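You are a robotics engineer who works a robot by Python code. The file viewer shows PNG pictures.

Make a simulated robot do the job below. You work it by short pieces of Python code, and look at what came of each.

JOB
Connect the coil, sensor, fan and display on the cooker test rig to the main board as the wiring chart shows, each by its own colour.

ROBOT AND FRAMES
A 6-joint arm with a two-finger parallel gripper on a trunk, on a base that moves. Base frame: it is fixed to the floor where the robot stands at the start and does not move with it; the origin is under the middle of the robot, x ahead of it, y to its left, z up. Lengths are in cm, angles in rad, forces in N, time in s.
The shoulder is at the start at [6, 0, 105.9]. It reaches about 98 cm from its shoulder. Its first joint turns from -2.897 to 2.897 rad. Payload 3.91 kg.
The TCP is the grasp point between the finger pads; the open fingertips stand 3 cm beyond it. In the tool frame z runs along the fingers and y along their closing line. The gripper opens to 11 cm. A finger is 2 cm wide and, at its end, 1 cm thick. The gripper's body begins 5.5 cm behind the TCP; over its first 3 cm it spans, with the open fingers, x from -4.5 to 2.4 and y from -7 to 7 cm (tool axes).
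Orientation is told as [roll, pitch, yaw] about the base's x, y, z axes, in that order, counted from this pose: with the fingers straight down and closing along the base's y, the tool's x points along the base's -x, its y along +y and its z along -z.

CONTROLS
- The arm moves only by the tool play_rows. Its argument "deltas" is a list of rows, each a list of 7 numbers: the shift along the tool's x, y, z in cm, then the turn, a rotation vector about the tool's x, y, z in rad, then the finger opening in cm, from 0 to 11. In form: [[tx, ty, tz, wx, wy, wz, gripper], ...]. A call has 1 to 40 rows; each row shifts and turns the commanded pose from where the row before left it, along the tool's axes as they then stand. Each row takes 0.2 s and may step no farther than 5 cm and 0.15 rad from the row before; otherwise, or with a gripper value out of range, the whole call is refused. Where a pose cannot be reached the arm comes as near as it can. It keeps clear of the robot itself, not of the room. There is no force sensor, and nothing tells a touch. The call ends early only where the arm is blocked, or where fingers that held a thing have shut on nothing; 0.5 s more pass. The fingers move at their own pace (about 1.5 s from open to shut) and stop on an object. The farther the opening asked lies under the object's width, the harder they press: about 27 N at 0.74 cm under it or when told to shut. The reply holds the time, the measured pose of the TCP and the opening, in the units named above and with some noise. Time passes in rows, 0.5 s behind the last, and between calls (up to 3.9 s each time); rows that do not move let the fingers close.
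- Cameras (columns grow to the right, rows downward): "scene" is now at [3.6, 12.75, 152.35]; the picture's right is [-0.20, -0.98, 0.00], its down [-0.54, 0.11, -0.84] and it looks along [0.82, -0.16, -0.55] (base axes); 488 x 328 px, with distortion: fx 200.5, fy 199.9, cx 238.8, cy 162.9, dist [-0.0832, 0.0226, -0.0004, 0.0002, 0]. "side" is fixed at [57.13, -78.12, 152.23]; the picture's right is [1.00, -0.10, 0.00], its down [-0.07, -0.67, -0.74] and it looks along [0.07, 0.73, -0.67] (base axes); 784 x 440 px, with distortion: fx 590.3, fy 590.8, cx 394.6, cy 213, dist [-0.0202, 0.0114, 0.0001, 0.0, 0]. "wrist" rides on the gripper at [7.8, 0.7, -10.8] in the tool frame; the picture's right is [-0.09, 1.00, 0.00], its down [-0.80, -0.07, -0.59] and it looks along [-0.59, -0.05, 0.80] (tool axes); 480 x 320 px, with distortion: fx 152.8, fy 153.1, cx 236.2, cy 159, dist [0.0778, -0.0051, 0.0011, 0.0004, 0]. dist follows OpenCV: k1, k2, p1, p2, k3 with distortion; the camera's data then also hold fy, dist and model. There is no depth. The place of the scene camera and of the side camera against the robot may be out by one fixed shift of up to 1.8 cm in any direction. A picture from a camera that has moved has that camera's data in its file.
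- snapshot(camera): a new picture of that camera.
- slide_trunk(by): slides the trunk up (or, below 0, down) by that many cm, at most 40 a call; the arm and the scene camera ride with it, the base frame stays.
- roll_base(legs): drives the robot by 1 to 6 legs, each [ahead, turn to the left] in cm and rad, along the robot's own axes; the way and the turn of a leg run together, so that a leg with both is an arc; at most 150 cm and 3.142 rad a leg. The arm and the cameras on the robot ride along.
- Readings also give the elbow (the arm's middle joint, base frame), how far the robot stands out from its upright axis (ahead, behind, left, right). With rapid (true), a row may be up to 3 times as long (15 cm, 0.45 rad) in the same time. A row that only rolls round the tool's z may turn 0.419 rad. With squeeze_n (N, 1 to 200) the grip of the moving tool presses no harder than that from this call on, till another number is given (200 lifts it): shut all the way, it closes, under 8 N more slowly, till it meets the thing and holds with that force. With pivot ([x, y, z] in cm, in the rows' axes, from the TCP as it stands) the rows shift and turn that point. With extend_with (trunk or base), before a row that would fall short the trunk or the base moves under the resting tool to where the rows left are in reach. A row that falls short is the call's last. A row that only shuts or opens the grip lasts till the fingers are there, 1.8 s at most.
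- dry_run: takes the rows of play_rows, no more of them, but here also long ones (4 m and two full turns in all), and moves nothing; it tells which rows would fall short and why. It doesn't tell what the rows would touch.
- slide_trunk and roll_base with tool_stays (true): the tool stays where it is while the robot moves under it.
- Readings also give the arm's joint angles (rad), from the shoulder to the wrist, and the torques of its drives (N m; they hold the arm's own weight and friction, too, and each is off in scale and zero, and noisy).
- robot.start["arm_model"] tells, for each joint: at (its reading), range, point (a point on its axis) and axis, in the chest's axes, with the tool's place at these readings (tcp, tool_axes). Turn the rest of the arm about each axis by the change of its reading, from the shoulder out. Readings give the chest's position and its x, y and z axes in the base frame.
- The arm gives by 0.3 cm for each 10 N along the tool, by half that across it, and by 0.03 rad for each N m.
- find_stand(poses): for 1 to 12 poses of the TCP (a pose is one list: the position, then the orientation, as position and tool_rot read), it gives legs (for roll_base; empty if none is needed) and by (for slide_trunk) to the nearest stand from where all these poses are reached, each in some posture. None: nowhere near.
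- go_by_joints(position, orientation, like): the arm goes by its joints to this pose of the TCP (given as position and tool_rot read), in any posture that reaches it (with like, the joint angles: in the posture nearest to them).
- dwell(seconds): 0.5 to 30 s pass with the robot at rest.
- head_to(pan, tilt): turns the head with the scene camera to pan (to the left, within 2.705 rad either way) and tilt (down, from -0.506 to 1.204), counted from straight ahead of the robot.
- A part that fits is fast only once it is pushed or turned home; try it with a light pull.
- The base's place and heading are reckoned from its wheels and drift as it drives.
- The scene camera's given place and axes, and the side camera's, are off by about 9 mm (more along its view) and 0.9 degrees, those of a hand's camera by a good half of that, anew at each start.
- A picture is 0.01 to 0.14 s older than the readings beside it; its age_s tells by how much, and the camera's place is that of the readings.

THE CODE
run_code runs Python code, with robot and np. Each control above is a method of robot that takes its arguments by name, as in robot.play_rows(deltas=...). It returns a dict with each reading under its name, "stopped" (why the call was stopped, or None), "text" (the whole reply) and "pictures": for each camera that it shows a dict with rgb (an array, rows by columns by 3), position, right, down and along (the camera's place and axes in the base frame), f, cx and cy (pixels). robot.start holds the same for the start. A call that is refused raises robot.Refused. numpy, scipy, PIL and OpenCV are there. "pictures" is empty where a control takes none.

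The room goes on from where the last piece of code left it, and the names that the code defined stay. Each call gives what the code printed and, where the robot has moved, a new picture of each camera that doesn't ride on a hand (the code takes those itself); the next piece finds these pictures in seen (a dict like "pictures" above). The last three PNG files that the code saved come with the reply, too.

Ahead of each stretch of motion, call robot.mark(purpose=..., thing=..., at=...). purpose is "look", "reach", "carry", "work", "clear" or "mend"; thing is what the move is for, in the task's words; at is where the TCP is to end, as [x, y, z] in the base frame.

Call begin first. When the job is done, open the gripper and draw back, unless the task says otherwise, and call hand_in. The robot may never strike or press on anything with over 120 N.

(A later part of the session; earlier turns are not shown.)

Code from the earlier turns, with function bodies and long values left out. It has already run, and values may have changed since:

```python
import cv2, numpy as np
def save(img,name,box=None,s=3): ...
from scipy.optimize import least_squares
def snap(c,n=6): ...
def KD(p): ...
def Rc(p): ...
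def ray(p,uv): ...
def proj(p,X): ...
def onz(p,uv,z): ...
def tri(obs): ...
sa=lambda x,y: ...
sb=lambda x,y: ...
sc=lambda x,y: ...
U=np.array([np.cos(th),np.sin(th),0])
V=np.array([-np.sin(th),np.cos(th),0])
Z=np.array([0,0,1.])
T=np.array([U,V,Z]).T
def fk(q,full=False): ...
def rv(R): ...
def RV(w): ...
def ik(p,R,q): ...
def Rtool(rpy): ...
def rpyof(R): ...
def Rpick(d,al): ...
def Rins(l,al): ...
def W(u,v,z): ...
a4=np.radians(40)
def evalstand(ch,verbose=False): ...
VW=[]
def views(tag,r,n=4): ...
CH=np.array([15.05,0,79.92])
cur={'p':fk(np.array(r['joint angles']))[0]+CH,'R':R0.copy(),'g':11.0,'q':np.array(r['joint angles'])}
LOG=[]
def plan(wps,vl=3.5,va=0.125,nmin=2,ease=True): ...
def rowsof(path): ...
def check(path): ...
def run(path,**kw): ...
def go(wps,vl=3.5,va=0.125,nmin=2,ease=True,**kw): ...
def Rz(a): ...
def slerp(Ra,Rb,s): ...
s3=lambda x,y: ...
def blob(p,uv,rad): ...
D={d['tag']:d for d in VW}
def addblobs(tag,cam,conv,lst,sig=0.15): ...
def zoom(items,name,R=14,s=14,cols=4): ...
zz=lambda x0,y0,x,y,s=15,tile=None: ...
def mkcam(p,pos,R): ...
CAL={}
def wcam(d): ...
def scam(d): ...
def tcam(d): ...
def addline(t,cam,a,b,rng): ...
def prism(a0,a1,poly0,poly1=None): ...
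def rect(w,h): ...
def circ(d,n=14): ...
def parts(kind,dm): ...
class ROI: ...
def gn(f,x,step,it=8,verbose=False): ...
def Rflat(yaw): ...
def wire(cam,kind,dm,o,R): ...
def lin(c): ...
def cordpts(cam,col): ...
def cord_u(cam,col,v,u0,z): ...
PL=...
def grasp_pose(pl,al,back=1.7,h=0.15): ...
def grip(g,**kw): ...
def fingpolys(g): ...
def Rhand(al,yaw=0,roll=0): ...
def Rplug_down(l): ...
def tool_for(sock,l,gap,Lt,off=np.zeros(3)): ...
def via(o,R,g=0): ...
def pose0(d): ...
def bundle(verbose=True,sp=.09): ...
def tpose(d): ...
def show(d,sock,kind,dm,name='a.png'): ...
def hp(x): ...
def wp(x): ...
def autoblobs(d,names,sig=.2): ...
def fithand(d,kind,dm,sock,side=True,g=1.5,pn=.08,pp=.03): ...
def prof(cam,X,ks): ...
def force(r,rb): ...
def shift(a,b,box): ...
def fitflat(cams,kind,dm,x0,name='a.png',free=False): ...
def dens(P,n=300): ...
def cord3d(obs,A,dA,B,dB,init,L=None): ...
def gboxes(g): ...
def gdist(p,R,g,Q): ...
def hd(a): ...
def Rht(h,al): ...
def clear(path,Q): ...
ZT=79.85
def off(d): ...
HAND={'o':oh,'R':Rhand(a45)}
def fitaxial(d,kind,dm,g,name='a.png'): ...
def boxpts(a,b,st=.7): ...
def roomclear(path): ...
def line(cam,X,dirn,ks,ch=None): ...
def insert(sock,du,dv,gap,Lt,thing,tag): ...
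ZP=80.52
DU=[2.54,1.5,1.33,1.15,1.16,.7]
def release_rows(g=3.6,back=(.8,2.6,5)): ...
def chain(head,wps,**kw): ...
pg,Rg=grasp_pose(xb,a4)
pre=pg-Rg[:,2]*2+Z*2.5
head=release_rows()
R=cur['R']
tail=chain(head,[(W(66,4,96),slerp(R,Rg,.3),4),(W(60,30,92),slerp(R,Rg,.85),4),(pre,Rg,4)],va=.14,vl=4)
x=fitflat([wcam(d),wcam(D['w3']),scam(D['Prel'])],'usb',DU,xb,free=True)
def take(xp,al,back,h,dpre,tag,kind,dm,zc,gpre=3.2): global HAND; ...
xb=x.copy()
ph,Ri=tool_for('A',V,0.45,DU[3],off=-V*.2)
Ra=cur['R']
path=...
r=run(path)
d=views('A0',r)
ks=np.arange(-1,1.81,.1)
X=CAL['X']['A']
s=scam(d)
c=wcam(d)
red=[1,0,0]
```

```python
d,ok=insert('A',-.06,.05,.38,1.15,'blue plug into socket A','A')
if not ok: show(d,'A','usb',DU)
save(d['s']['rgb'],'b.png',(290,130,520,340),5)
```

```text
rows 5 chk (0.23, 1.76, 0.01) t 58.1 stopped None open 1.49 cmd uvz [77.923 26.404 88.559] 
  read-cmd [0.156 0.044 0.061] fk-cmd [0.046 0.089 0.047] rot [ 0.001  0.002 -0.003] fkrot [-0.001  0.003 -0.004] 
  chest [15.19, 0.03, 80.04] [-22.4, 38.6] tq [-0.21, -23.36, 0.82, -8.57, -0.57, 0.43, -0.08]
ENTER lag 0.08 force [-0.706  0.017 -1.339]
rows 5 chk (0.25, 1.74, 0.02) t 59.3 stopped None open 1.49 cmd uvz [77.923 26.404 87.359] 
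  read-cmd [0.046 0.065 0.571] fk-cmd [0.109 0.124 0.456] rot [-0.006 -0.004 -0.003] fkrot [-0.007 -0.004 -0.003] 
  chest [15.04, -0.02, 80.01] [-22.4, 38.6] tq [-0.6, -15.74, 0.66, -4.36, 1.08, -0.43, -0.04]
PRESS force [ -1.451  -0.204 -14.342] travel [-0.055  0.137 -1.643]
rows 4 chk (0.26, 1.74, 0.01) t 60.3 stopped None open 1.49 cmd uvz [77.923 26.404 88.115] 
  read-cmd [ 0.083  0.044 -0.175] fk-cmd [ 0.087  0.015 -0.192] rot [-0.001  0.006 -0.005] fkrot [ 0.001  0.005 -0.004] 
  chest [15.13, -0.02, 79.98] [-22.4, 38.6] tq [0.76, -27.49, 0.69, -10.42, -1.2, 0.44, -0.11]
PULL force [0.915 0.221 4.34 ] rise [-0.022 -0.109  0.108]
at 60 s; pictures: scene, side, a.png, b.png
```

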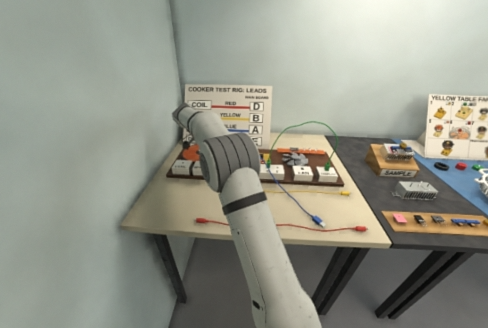

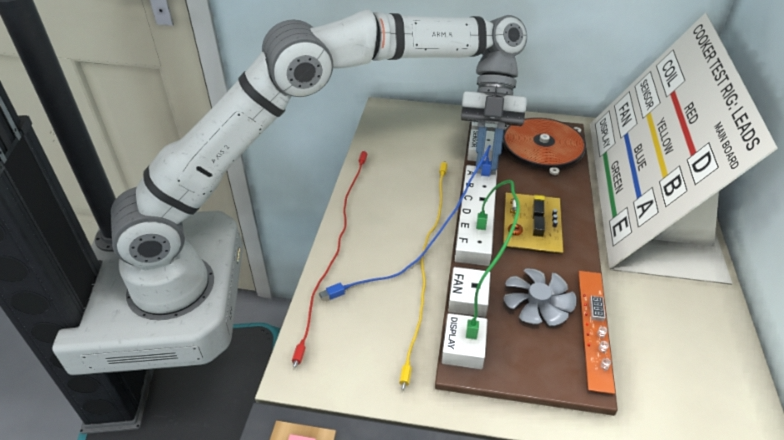

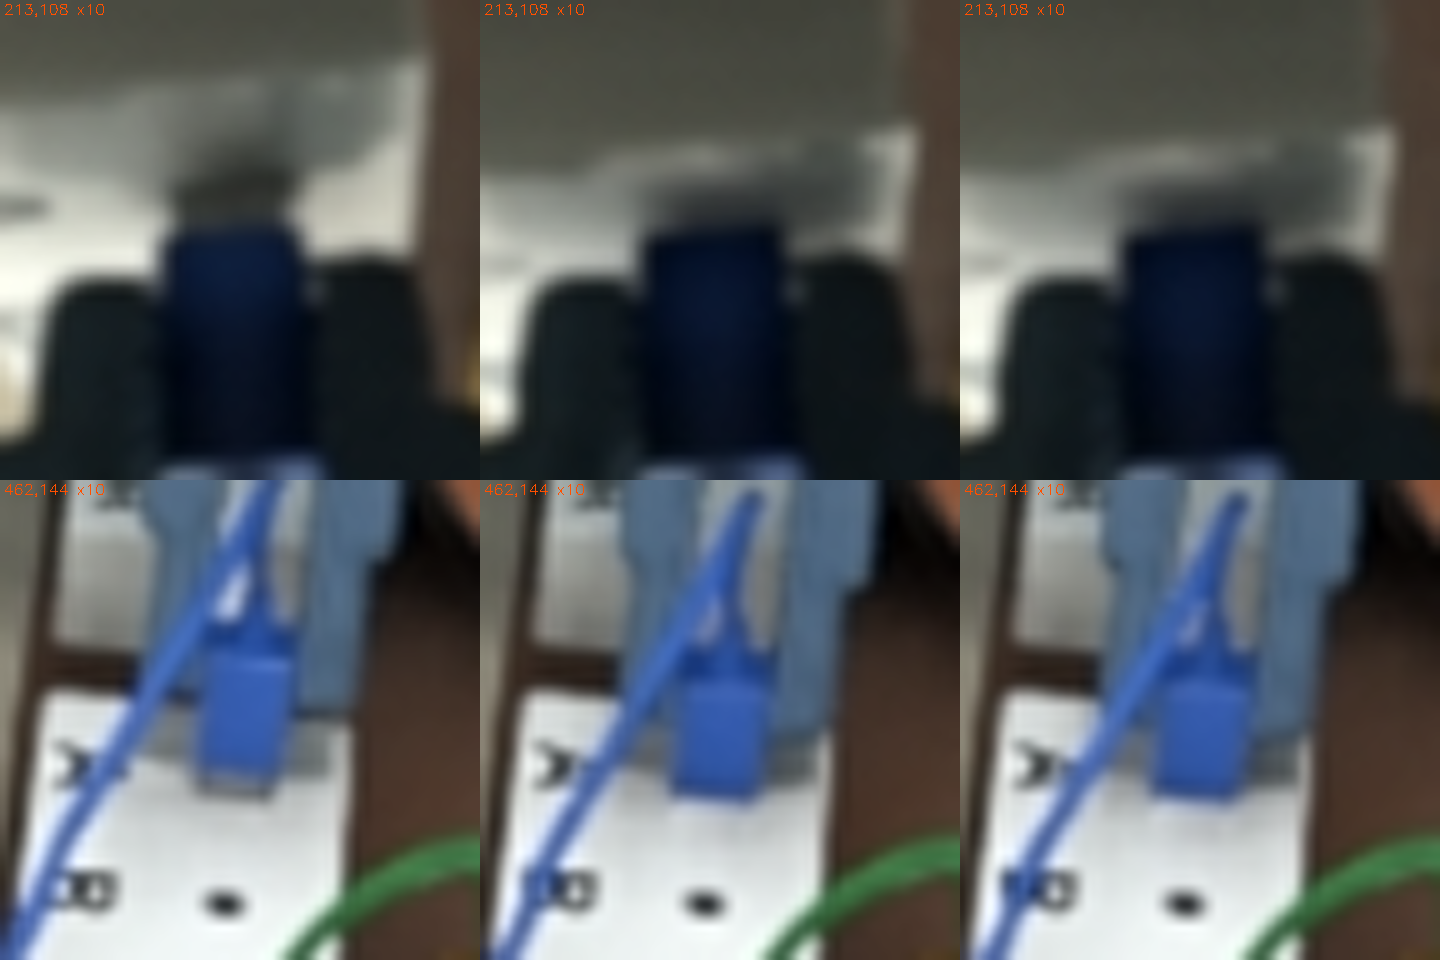

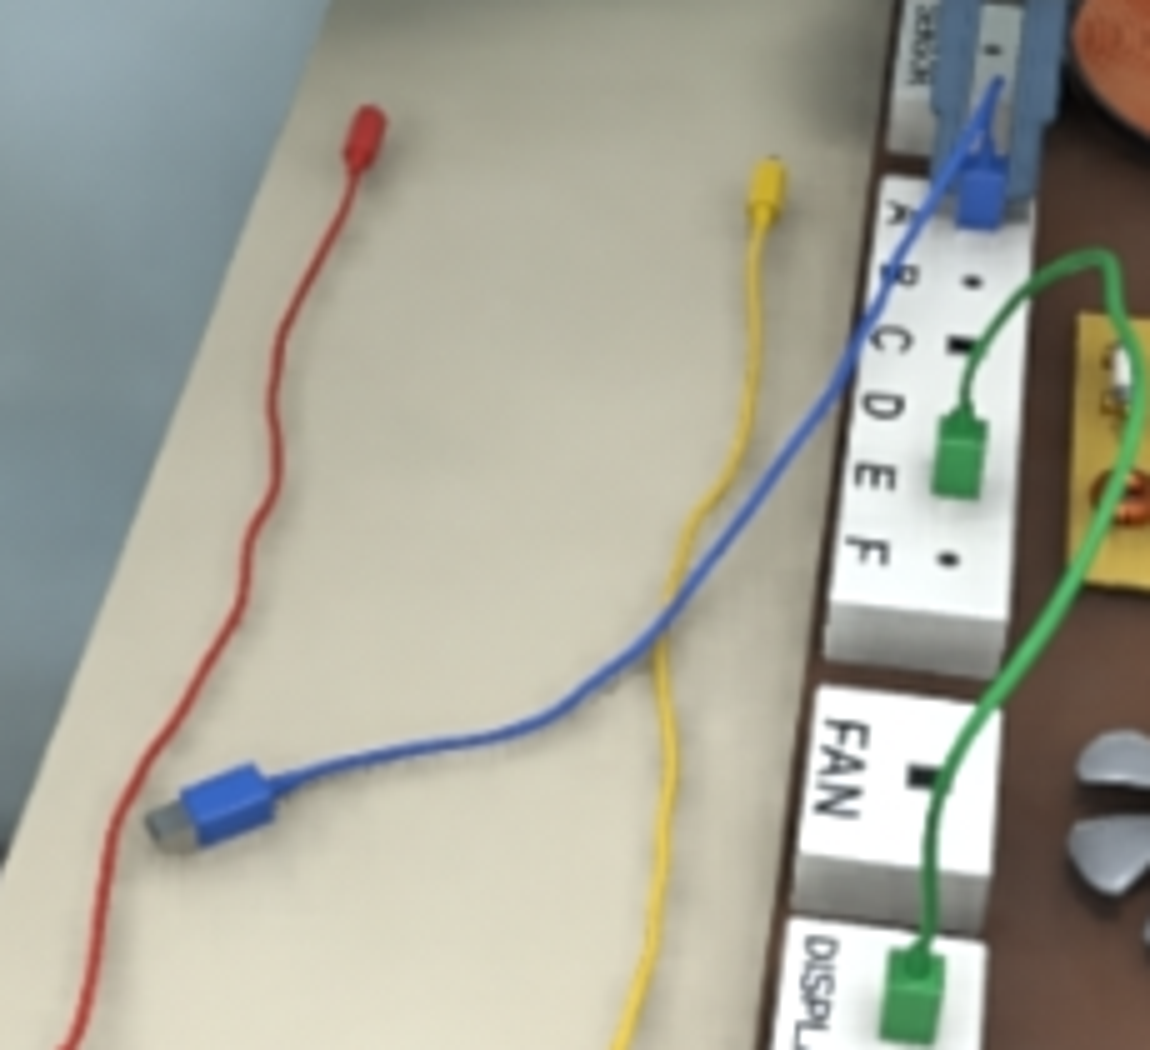

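```python
s=scam(d)
a=onz(s,zz(290,130,192,820,5),ZP)@T;b=onz(s,zz(290,130,265,792,5),ZP)@T;x0=[a[0],a[1],np.arctan2(-(a-b)[0],(a-b)[1])]
xr_=fitflat([s],'usb',[2.54,1.33,1.5,1.15,.7,1.16],x0,name=None)
xb=fitflat([s],'usb',DU,x0)
save(D['Prel']['c']['rgb'],'b.png',(220,100,360,240),8);save(d['c']['rgb'],'c.png',(220,100,360,240),8)
```

```text
flat fit [55.664 -4.519  2.228] 1.98 [0.012 0.014 0.009]
flat fit [55.673 -4.512  2.219] 1.83 [0.011 0.013 0.008]
at 60 s; pictures: a.png, b.png, c.png
```

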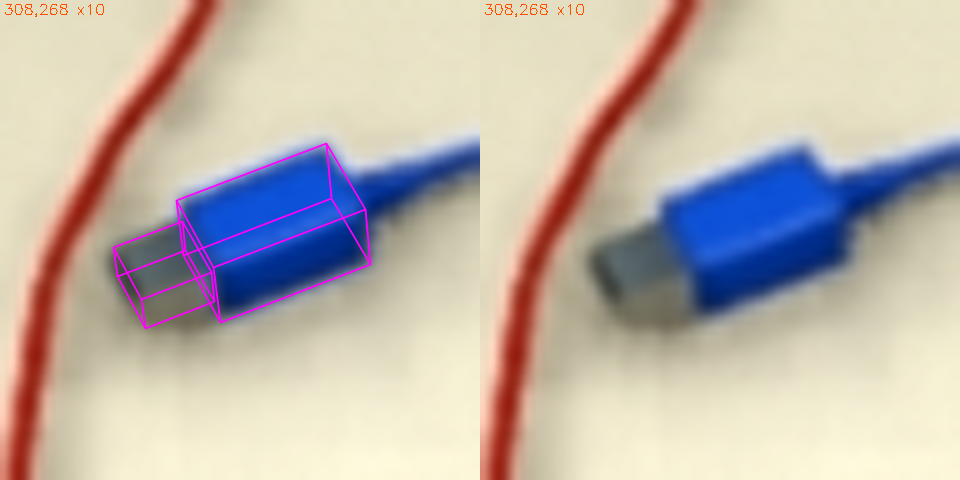

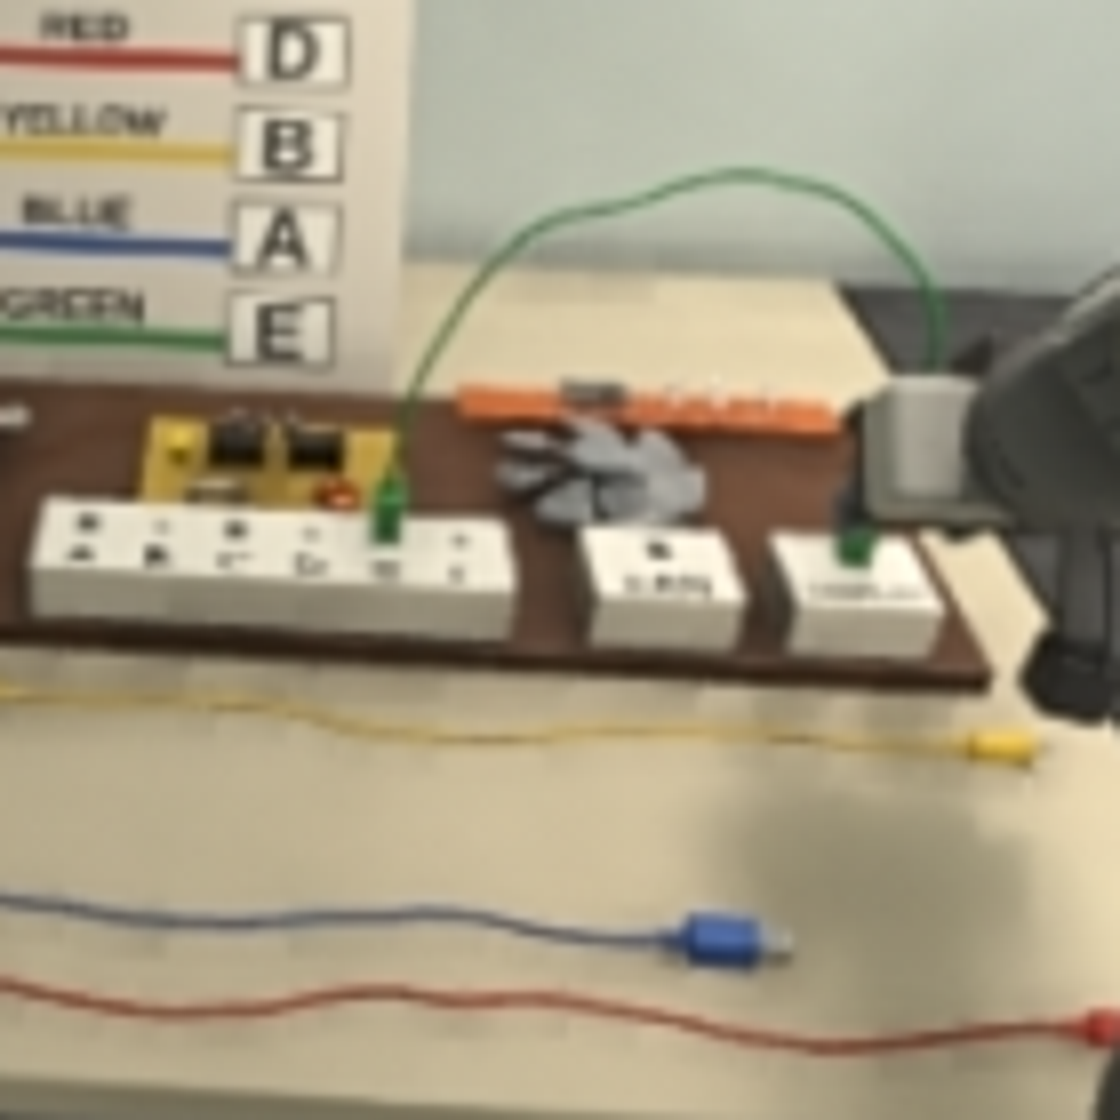

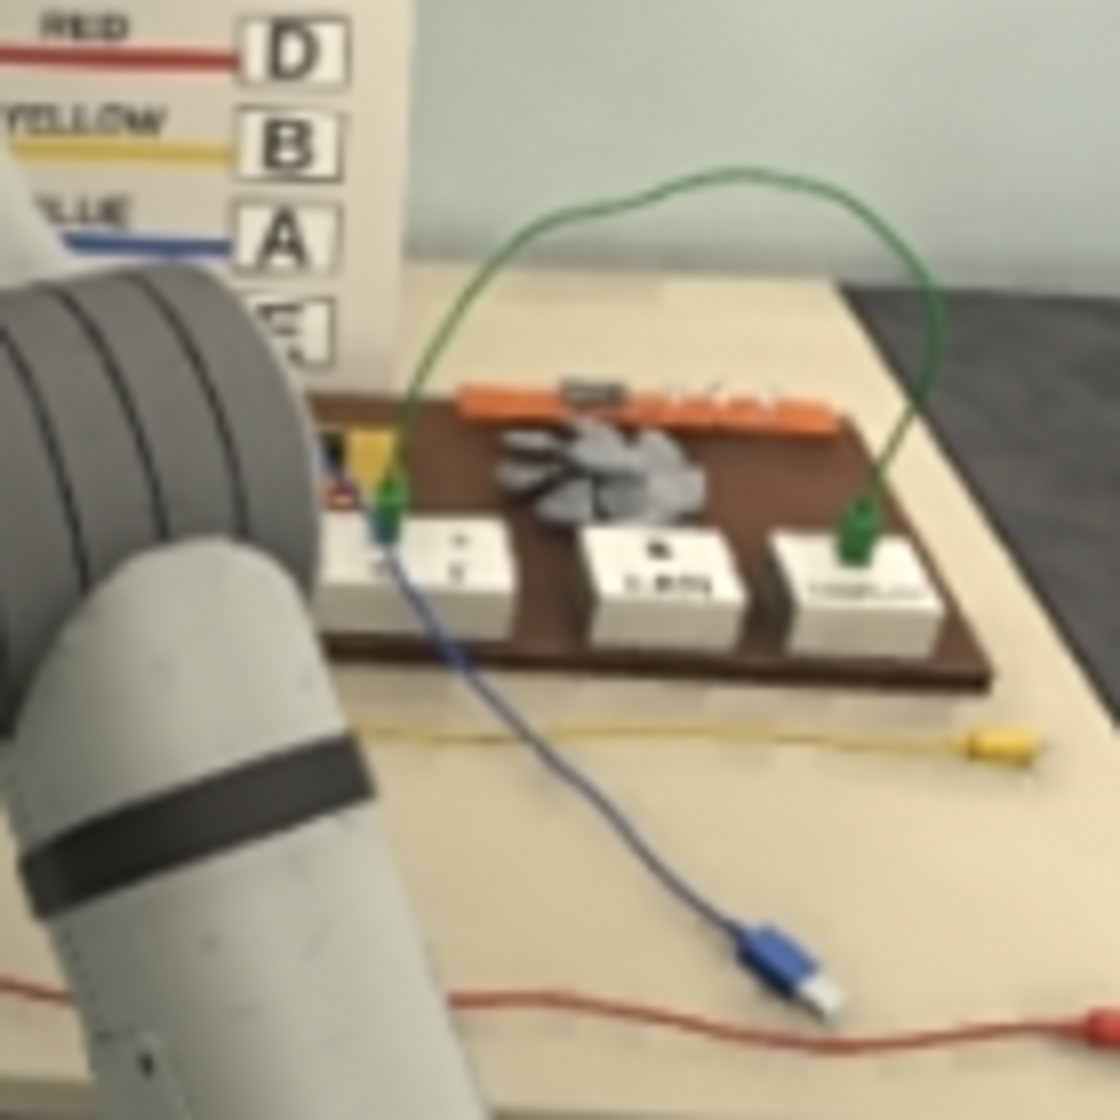

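```python
# scene camera against the calibrated sockets
cc0=D['Prel']['c'];z8=lambda x,y:zz(220,100,x,y,8)
so=[(CAL['X'][n],blob(cc0,z8(*uv),2.5)) for n,uv in dict(A=(88,522),C=(235,528),F=(460,541),FAN=(659,550)).items()]
so+=[(W(57.65,-3.1+1.27,80.5),z8(722,940)),(W(69.875,-17.95+1.27,80.45),z8(1003,747)),(CAL['X']['DISP']+Z*1.27,z8(861,535)),(CAL['X']['tblFL'],np.array([120.5,225.5])),(CAL['X']['tblFR'],np.array([390,244.]))]
mk=lambda x:mkcam(cc0,cc0['position']+x[:3],Rc(cc0)@RV(x[3:]))
sol=least_squares(lambda x:np.r_[np.ravel([(proj(mk(x),X)-uv)/(.3 if i<7 else 2) for i,(X,uv) in enumerate(so)]),x[:3]/1,x[3:]/.015],np.zeros(6));SC=mk(sol.x);print(sol.x,sol.fun.round(1))
z5=lambda L:[zz(290,130,x,y,5) for x,y in L]
GC=cord3d([(s,z5([(965,420),(975,365),(1010,305),(1060,268),(1100,258),(1115,310),(1137,390),(1120,480),(1070,590),(1000,690),(945,780),(930,860),(918,965)]),True),(SC,[z8(*p) for p in[(392,485),(410,405),(460,305),(540,225),(640,198),(740,173),(840,198),(915,260),(938,330),(915,410),(866,510)]],True)],CAL['X']['E']+Z*2.55,Z,CAL['X']['DISP']+Z*2.55,Z,[(79,8,95),(81,2,101),(81,-6,102),(79,-12,96)])
print((GC@T)[::5].round(1))
db=Rz(xb[2])@V
BC=cord3d([(s,z5([(998,80),(960,150),(900,260),(830,400),(740,525),(650,645),(550,715),(430,748),(272,790)]),False),(SC,[z8(*p) for p in[(330,465),(385,540),(440,640),(520,730),(600,800),(665,880),(745,935)]],False)],CAL['X']['A']+Z*2.55,Z,W(xb[0],xb[1],80.5)-db*2.55,-db,[(77.5,22,91.5),(76,17,91),(73,9,86),(68,2,81.5),(62,0,80.3)],L=44)
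print((BC@T)[::5].round(1))
for al in (35,40,45,50):
    a=np.radians(al);pg,Rg=grasp_pose(xb,a);Ri=Rins(-V,a);oh=Rg.T@(W(xb[0],xb[1],80.5)-pg);pi_=CAL['X']['FAN']-Ri@oh
    print(al,'pick q',ik(pg-CH,Rg,[0,.4,0,1.6,-.4,1.7,0])[0],'green',gdist(pg,Rg,3,GC).min().round(1),'blue',gdist(pg,Rg,3,BC).round(1),roomclear([(pg,Rg,3)]))
    print('   ins q',ik(pi_-CH,Ri,[.6,.6,0,1.2,.6,1.6,-2])[0],gdist(pi_,Ri,1.5,GC).round(1),'relief',gdist(pi_,Ri,1.5,np.array([CAL['X']['DISP']+Z*3.45])).min().round(1))
```

```text
[ 0.244 -1.003 -0.132  0.008 -0.006 -0.009] [ 0.  -0.   0.3 -0.2  0.6  0.   0.4  0.1  0.1  0.8 -0.5 -0.4 -0.9 -0.2 -0.5 -0.2  1.2 -0.8  0.2 -1.  -0.1  0.5 -0.4 -0.6]
cost 4.931296014894958 len 44.12665598054004
[[ 78.   10.4  87.1]
 [ 78.2  10.   90.7]
 [ 79.1   8.9  94. ]
 [ 80.4   7.1  97. ]
 [ 81.2   4.4  99.2]
 [ 81.3   0.9 100.5]
 [ 81.7  -2.7 101.4]
 [ 81.5  -6.5 101.4]
 [ 80.3  -9.8 100.1]
 [ 78.5 -11.9  97.6]
 [ 78.  -12.4  93.9]
 [ 78.1 -11.8  90.2]]
cost 5.080223108928344 len 44.25552806727096
[[78.  24.4 87.1]
 [78.  23.4 90.7]
 [77.8 20.8 93.1]
 [76.9 17.2 92.9]
 [75.6 14.3 91.1]
 [74.4 11.8 88.5]
 [72.8  9.8 85.8]
 [70.9  7.7 83.3]
 [69.1  5.1 81.3]
 [66.6  2.4 80.4]
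 [63.4  0.6 80. ]
 [60.1 -1.1 80.1]]
35 pick q [ 0.224  0.44   0.     1.807 -0.492  1.738 -0.466] green 0.0 blue [ 1.5  1.5  2.   2.2  3.6  2.1  4.2  1.  11.1 13.1] {'table': np.float64(2.4), 'wall': np.float64(38.7), 'rig': np.float64(2.7), 'fing': [9.4]}
   ins q [ 0.627  0.58   0.     1.265  0.567  1.543 -2.019] [6.2 6.2 3.8 3.8 0.1 1.9 0.  3.1 0.8 2.8] relief 3.7
40 pick q [ 0.239  0.396  0.     1.828 -0.463  1.675 -0.482] green 0.0 blue [ 1.5  1.5  2.1  2.3  4.3  2.9  5.9  3.4 12.  13.5] {'table': np.float64(3.2), 'wall': np.float64(39.4), 'rig': np.float64(4.3), 'fing': [9.8]}
   ins q [ 0.65   0.603  0.     1.262  0.639  1.579 -2.05 ] [6.1 6.1 3.2 3.2 0.  1.7 0.  3.3 1.5 3.4] relief 2.9
45 pick q [ 0.256  0.353  0.     1.852 -0.434  1.611 -0.5  ] green 1.4 blue [ 1.5  1.5  2.3  2.4  5.   3.7  7.   5.7 12.7 13.8] {'table': np.float64(4.0), 'wall': np.float64(40.3), 'rig': np.float64(5.8), 'fing': [10.3]}
   ins q [ 0.672  0.627  0.     1.261  0.708  1.615 -2.078] [6.  6.  2.7 2.7 0.  1.2 0.  3.5 2.3 4. ] relief 2.1
50 pick q [ 0.275  0.309  0.     1.877 -0.403  1.545 -0.522] green 3.1 blue [ 1.5  1.5  2.4  2.5  5.6  4.5  8.1  7.6 13.3 13.9] {'table': np.float64(4.7), 'wall': np.float64(41.3), 'rig': np.float64(7.2), 'fing': [10.8]}
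   ins q [ 0.691  0.652  0.     1.261  0.776  1.652 -2.103] [6.  6.  2.3 2.2 0.  0.6 0.  3.8 2.9 4.5] relief 1.3
at 60 s; pictures: none, as the robot has not moved
```

```python
pg,Rg=grasp_pose(xb,a4);pre=pg+Z*3.8
head=release_rows(back=(.8,2.4,4.2))
tail=chain(head,[(W(71,27,95),Rht(118,108),4),(W(61,11,94),Rht(180,66),4),(pre,Rg,4)],va=.145,vl=4)
cl_=clear(tail,BC);print(len(tail),check(head+tail),roomclear(head+tail),cl_,clear(tail,GC))
assert cl_.min()>1.5 and roomclear(head+tail)['wall']>2.5 and check(head+tail)[0]>.04
robot.mark(purpose='clear',thing='blue plug in socket A',at=list(head[-1][0]))
r=run(head);views('Arel',r)
robot.mark(purpose='reach',thing='blue lead, free plug',at=list(pg))
r=run(tail);d=views('bR0',r);D.update({d['tag']:d for d in VW})
x=fitflat([wcam(d),scam(D['Arel'])],'usb',DU,xb,free=True)
save(d['w']['rgb'],'b.png',(0,0,480,220),3)
```

```text
21 (0.14, 1.39, 0.18) {'table': np.float64(7.0), 'wall': np.float64(5.5), 'rig': np.float64(3.1), 'fing': [0.5, 0.3, 0.3, 0.5, 1.3, 2.7, 3.2, 4.4, 6.0, 6.9, 7.4, 7.6, 7.9, 8.3, 9.0, 9.8, 10.8, 11.9, 13.0, 14.2, 14.9, 14.7, 14.2, 13.1, 11.9, 11.0, 10.6]} [ 2.8  2.9  3.4  4.1  4.9  5.8  6.9  8.1  9.4 10.  10.  10.  10.1 10.3 10.5 10.5  9.1  7.   5.2  4.1  4. ] [16.3 16.4 16.5 16.5 16.6 16.5 16.3 16.  15.4 14.5 13.6 12.9 12.4 12.1 10.4  8.7  6.9  5.   3.2  1.8  1.2]
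rows 6 chk (0.14, 1.75, 0.08) t 62.5 stopped None open 3.6 cmd uvz [77.914 29.103 91.132] 
  read-cmd [0.168 0.175 0.038] fk-cmd [0.094 0.063 0.034] rot [ 0.003 -0.003 -0.005] fkrot [ 0.004 -0.003 -0.005] 
  chest [15.13, -0.02, 80.0] [-22.4, 38.6] tq [0.61, -24.49, 0.41, -8.53, -0.83, 0.43, -0.11]
rows 21 chk (0.18, 1.39, 0.18) t 67.0 stopped None open 3.9 cmd uvz [58.349 -2.487 86.494] 
  read-cmd [0.172 0.071 0.026] fk-cmd [ 0.05   0.099 -0.021] rot [-0.002  0.004 -0.001] fkrot [-0.001  0.004 -0.002] 
  chest [15.12, -0.02, 80.0] [-22.4, 38.6] tq [-0.05, -16.92, 0.41, -7.65, -0.6, 0.73, -0.11]
flat fit [55.643 -4.428  2.212 -0.113 -0.051  0.019] 1.81 [0.006 0.007 0.004 0.016 0.007 0.008]
at 67 s; pictures: scene, side, a.png, b.png
```

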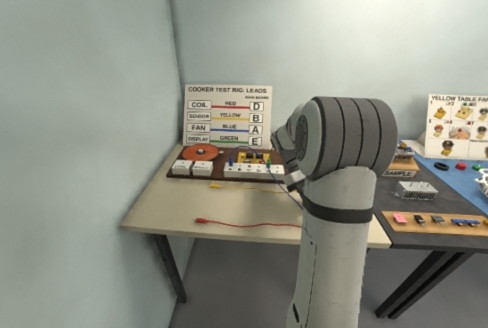

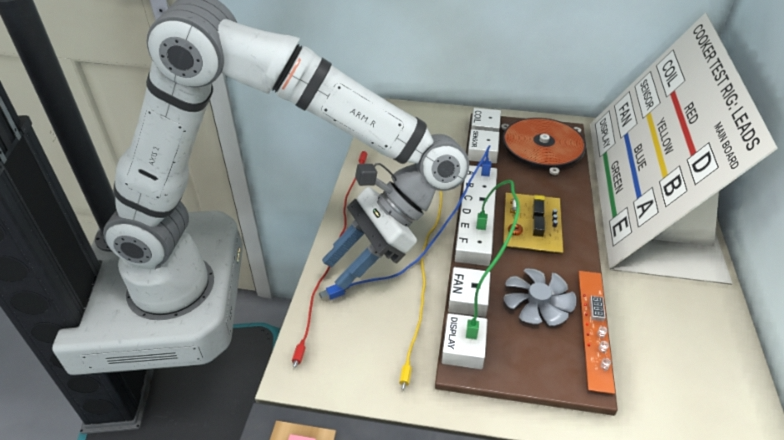

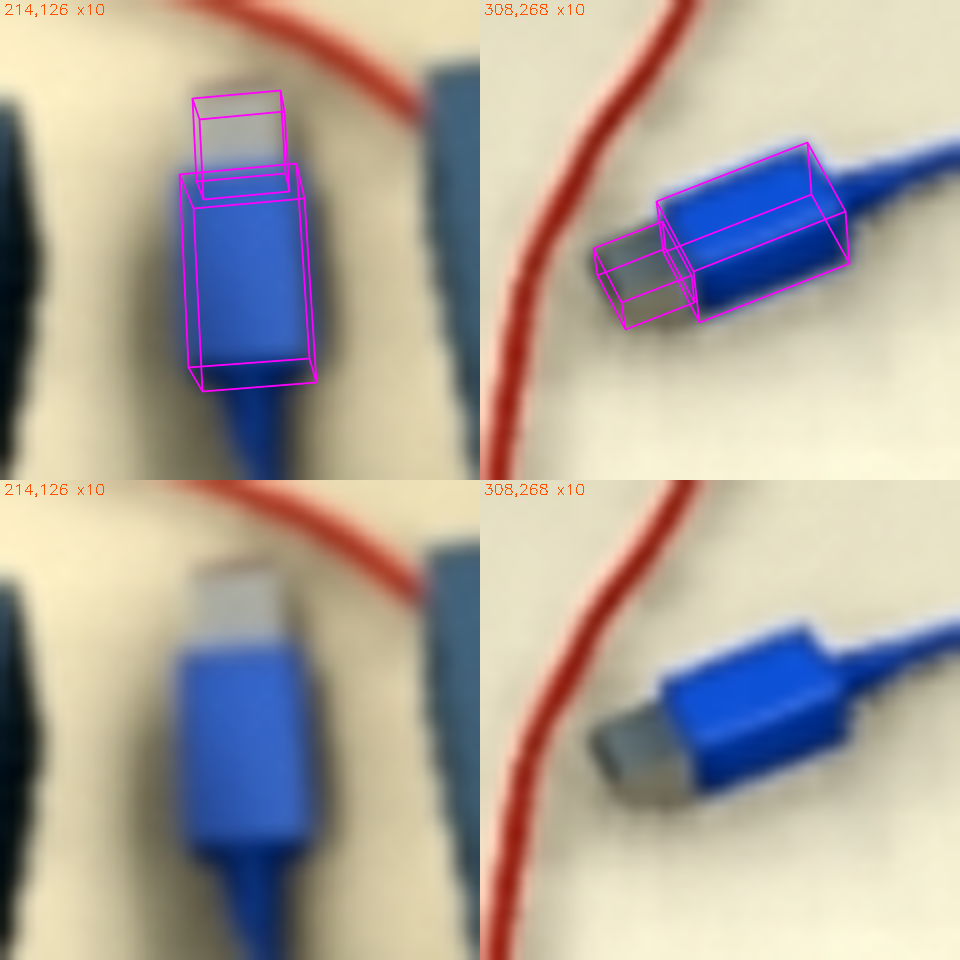

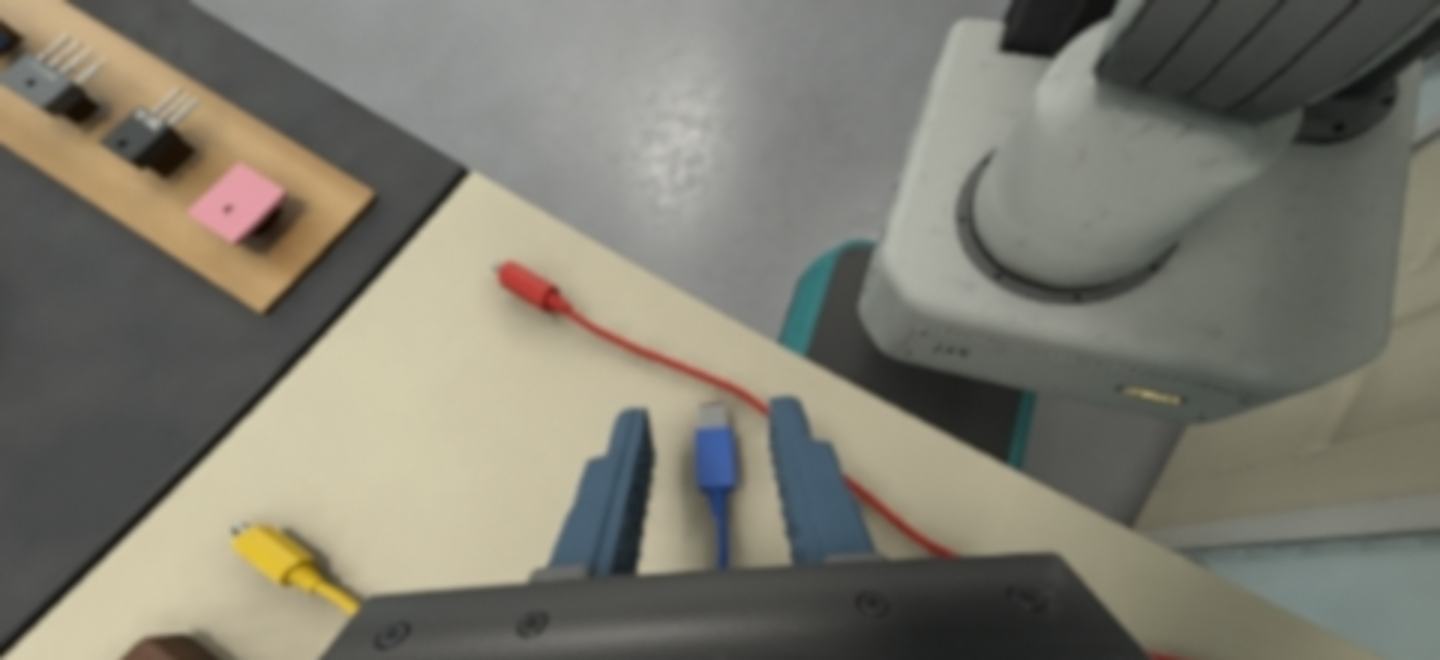

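```python
xb=x.copy();d=take(xb,a4,1.7,.1,d,'bR1','usb',DU,80.44,gpre=3.0)
print('vs first blue grasp',shift(D['bL1']['w'],d['w'],(226,126,249,163)))
ph,Ri=tool_for('FAN',-V,0.5,DU[3],off=V*.17);Ra=cur['R']
p1=plan([via(W(57,-4,85),slerp(Ra,Ri,.1)),via(W(63,-2.6,88),slerp(Ra,Ri,.65)),via(W(69.5,-2.25,87.3),Ri),via(W(76.5,-2.22,86.9),Ri),(ph,Ri,0)],va=.14,vl=2.2)
print(len(p1),check(p1),roomclear(p1),clear(p1,GC),clear(p1,np.array([CAL['X']['DISP']+Z*3.45])))
```

```text
rows 5 chk (0.26, 1.68, 0.03) t 68.9 stopped None open 1.48 cmd uvz [58.31  -2.475 82.658] 
  read-cmd [0.046 0.17  0.102] fk-cmd [-0.051  0.134 -0.011] rot [-0.004  0.001 -0.001] fkrot [-0.003  0.002 -0.001] 
  chest [15.12, -0.02, 80.0] [-22.4, 38.6] tq [0.27, -17.18, 0.64, -7.4, -0.46, 0.74, -0.08]
oh [ 0.464 -0.112  3.98 ] corner z 0.09352590363879187
axial [-0.009 -0.116  0.171] 3.3010902106779065
vs first blue grasp (array([-0.7  , -0.489]), 0.812)
20 (0.31, 1.46, 0.14) {'table': np.float64(4.1), 'wall': np.float64(39.6), 'rig': np.float64(5.3), 'fing': [10.8, 11.0, 11.7, 12.3, 12.4, 12.3, 12.1, 11.9, 11.4, 10.7, 9.9, 9.1, 8.1, 6.8, 5.0, 3.5, 3.0, 2.8, 2.5, 2.1]} [ 0.   1.2  3.2  5.1  6.6  7.7  8.6  9.5 10.3  9.7  8.7  7.6  6.3  4.8  2.7  0.6  0.   0.   0.   0. ] [12.8 13.  13.2 13.3 13.4 13.5 13.6 13.5 13.2 12.4 11.5 10.4  9.2  7.8  6.1  5.4  5.3  5.2  4.8  4.4]
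at 69 s; pictures: scene, side, a.png
```

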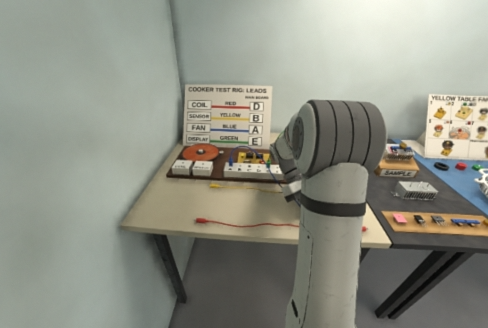

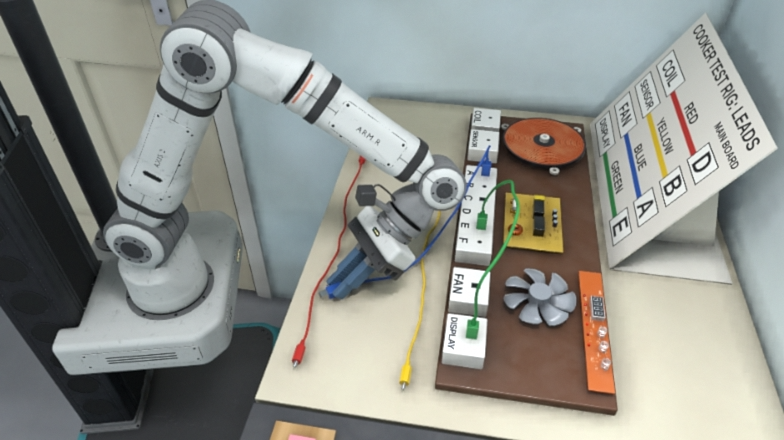

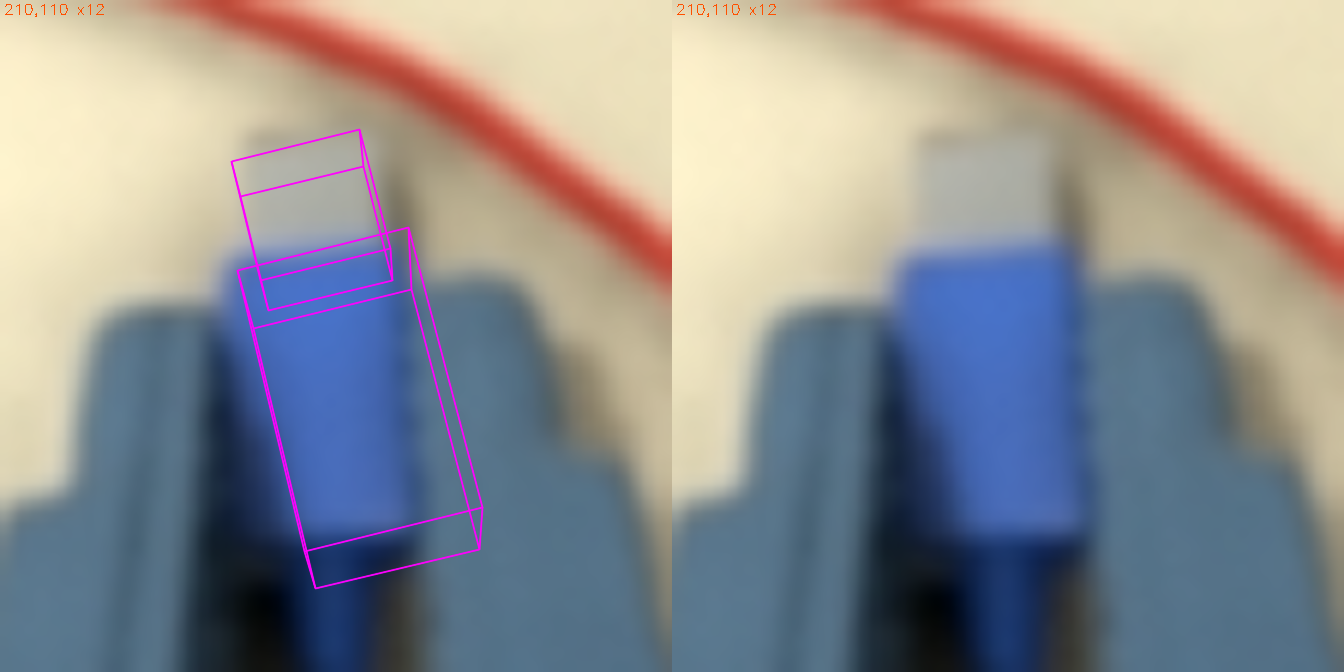

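```python
robot.mark(purpose='carry',thing='blue lead to FAN socket',at=list(ph))
r=run(p1);d=views('F0',r,6);D[d['tag']]=d
show(d,'FAN','usb',DU);save(d['w']['rgb'],'b.png',(0,0,480,220),3);save(d['c']['rgb'],'c.png',(220,100,360,240),8)
```

```text
rows 20 chk (0.31, 1.46, 0.14) t 73.4 stopped None open 1.47 cmd uvz [78.09  -4.413 89.546] 
  read-cmd [ 0.042  0.157 -0.036] fk-cmd [-0.04   0.123 -0.028] rot [-0.     0.002 -0.002] fkrot [-0.001  0.001 -0.002] 
  chest [15.12, -0.02, 80.0] [-22.4, 38.6] tq [0.27, -22.4, 0.53, -8.13, 0.55, 0.28, -0.17]
at 74 s; pictures: scene, side, a.png, b.png, c.png
```

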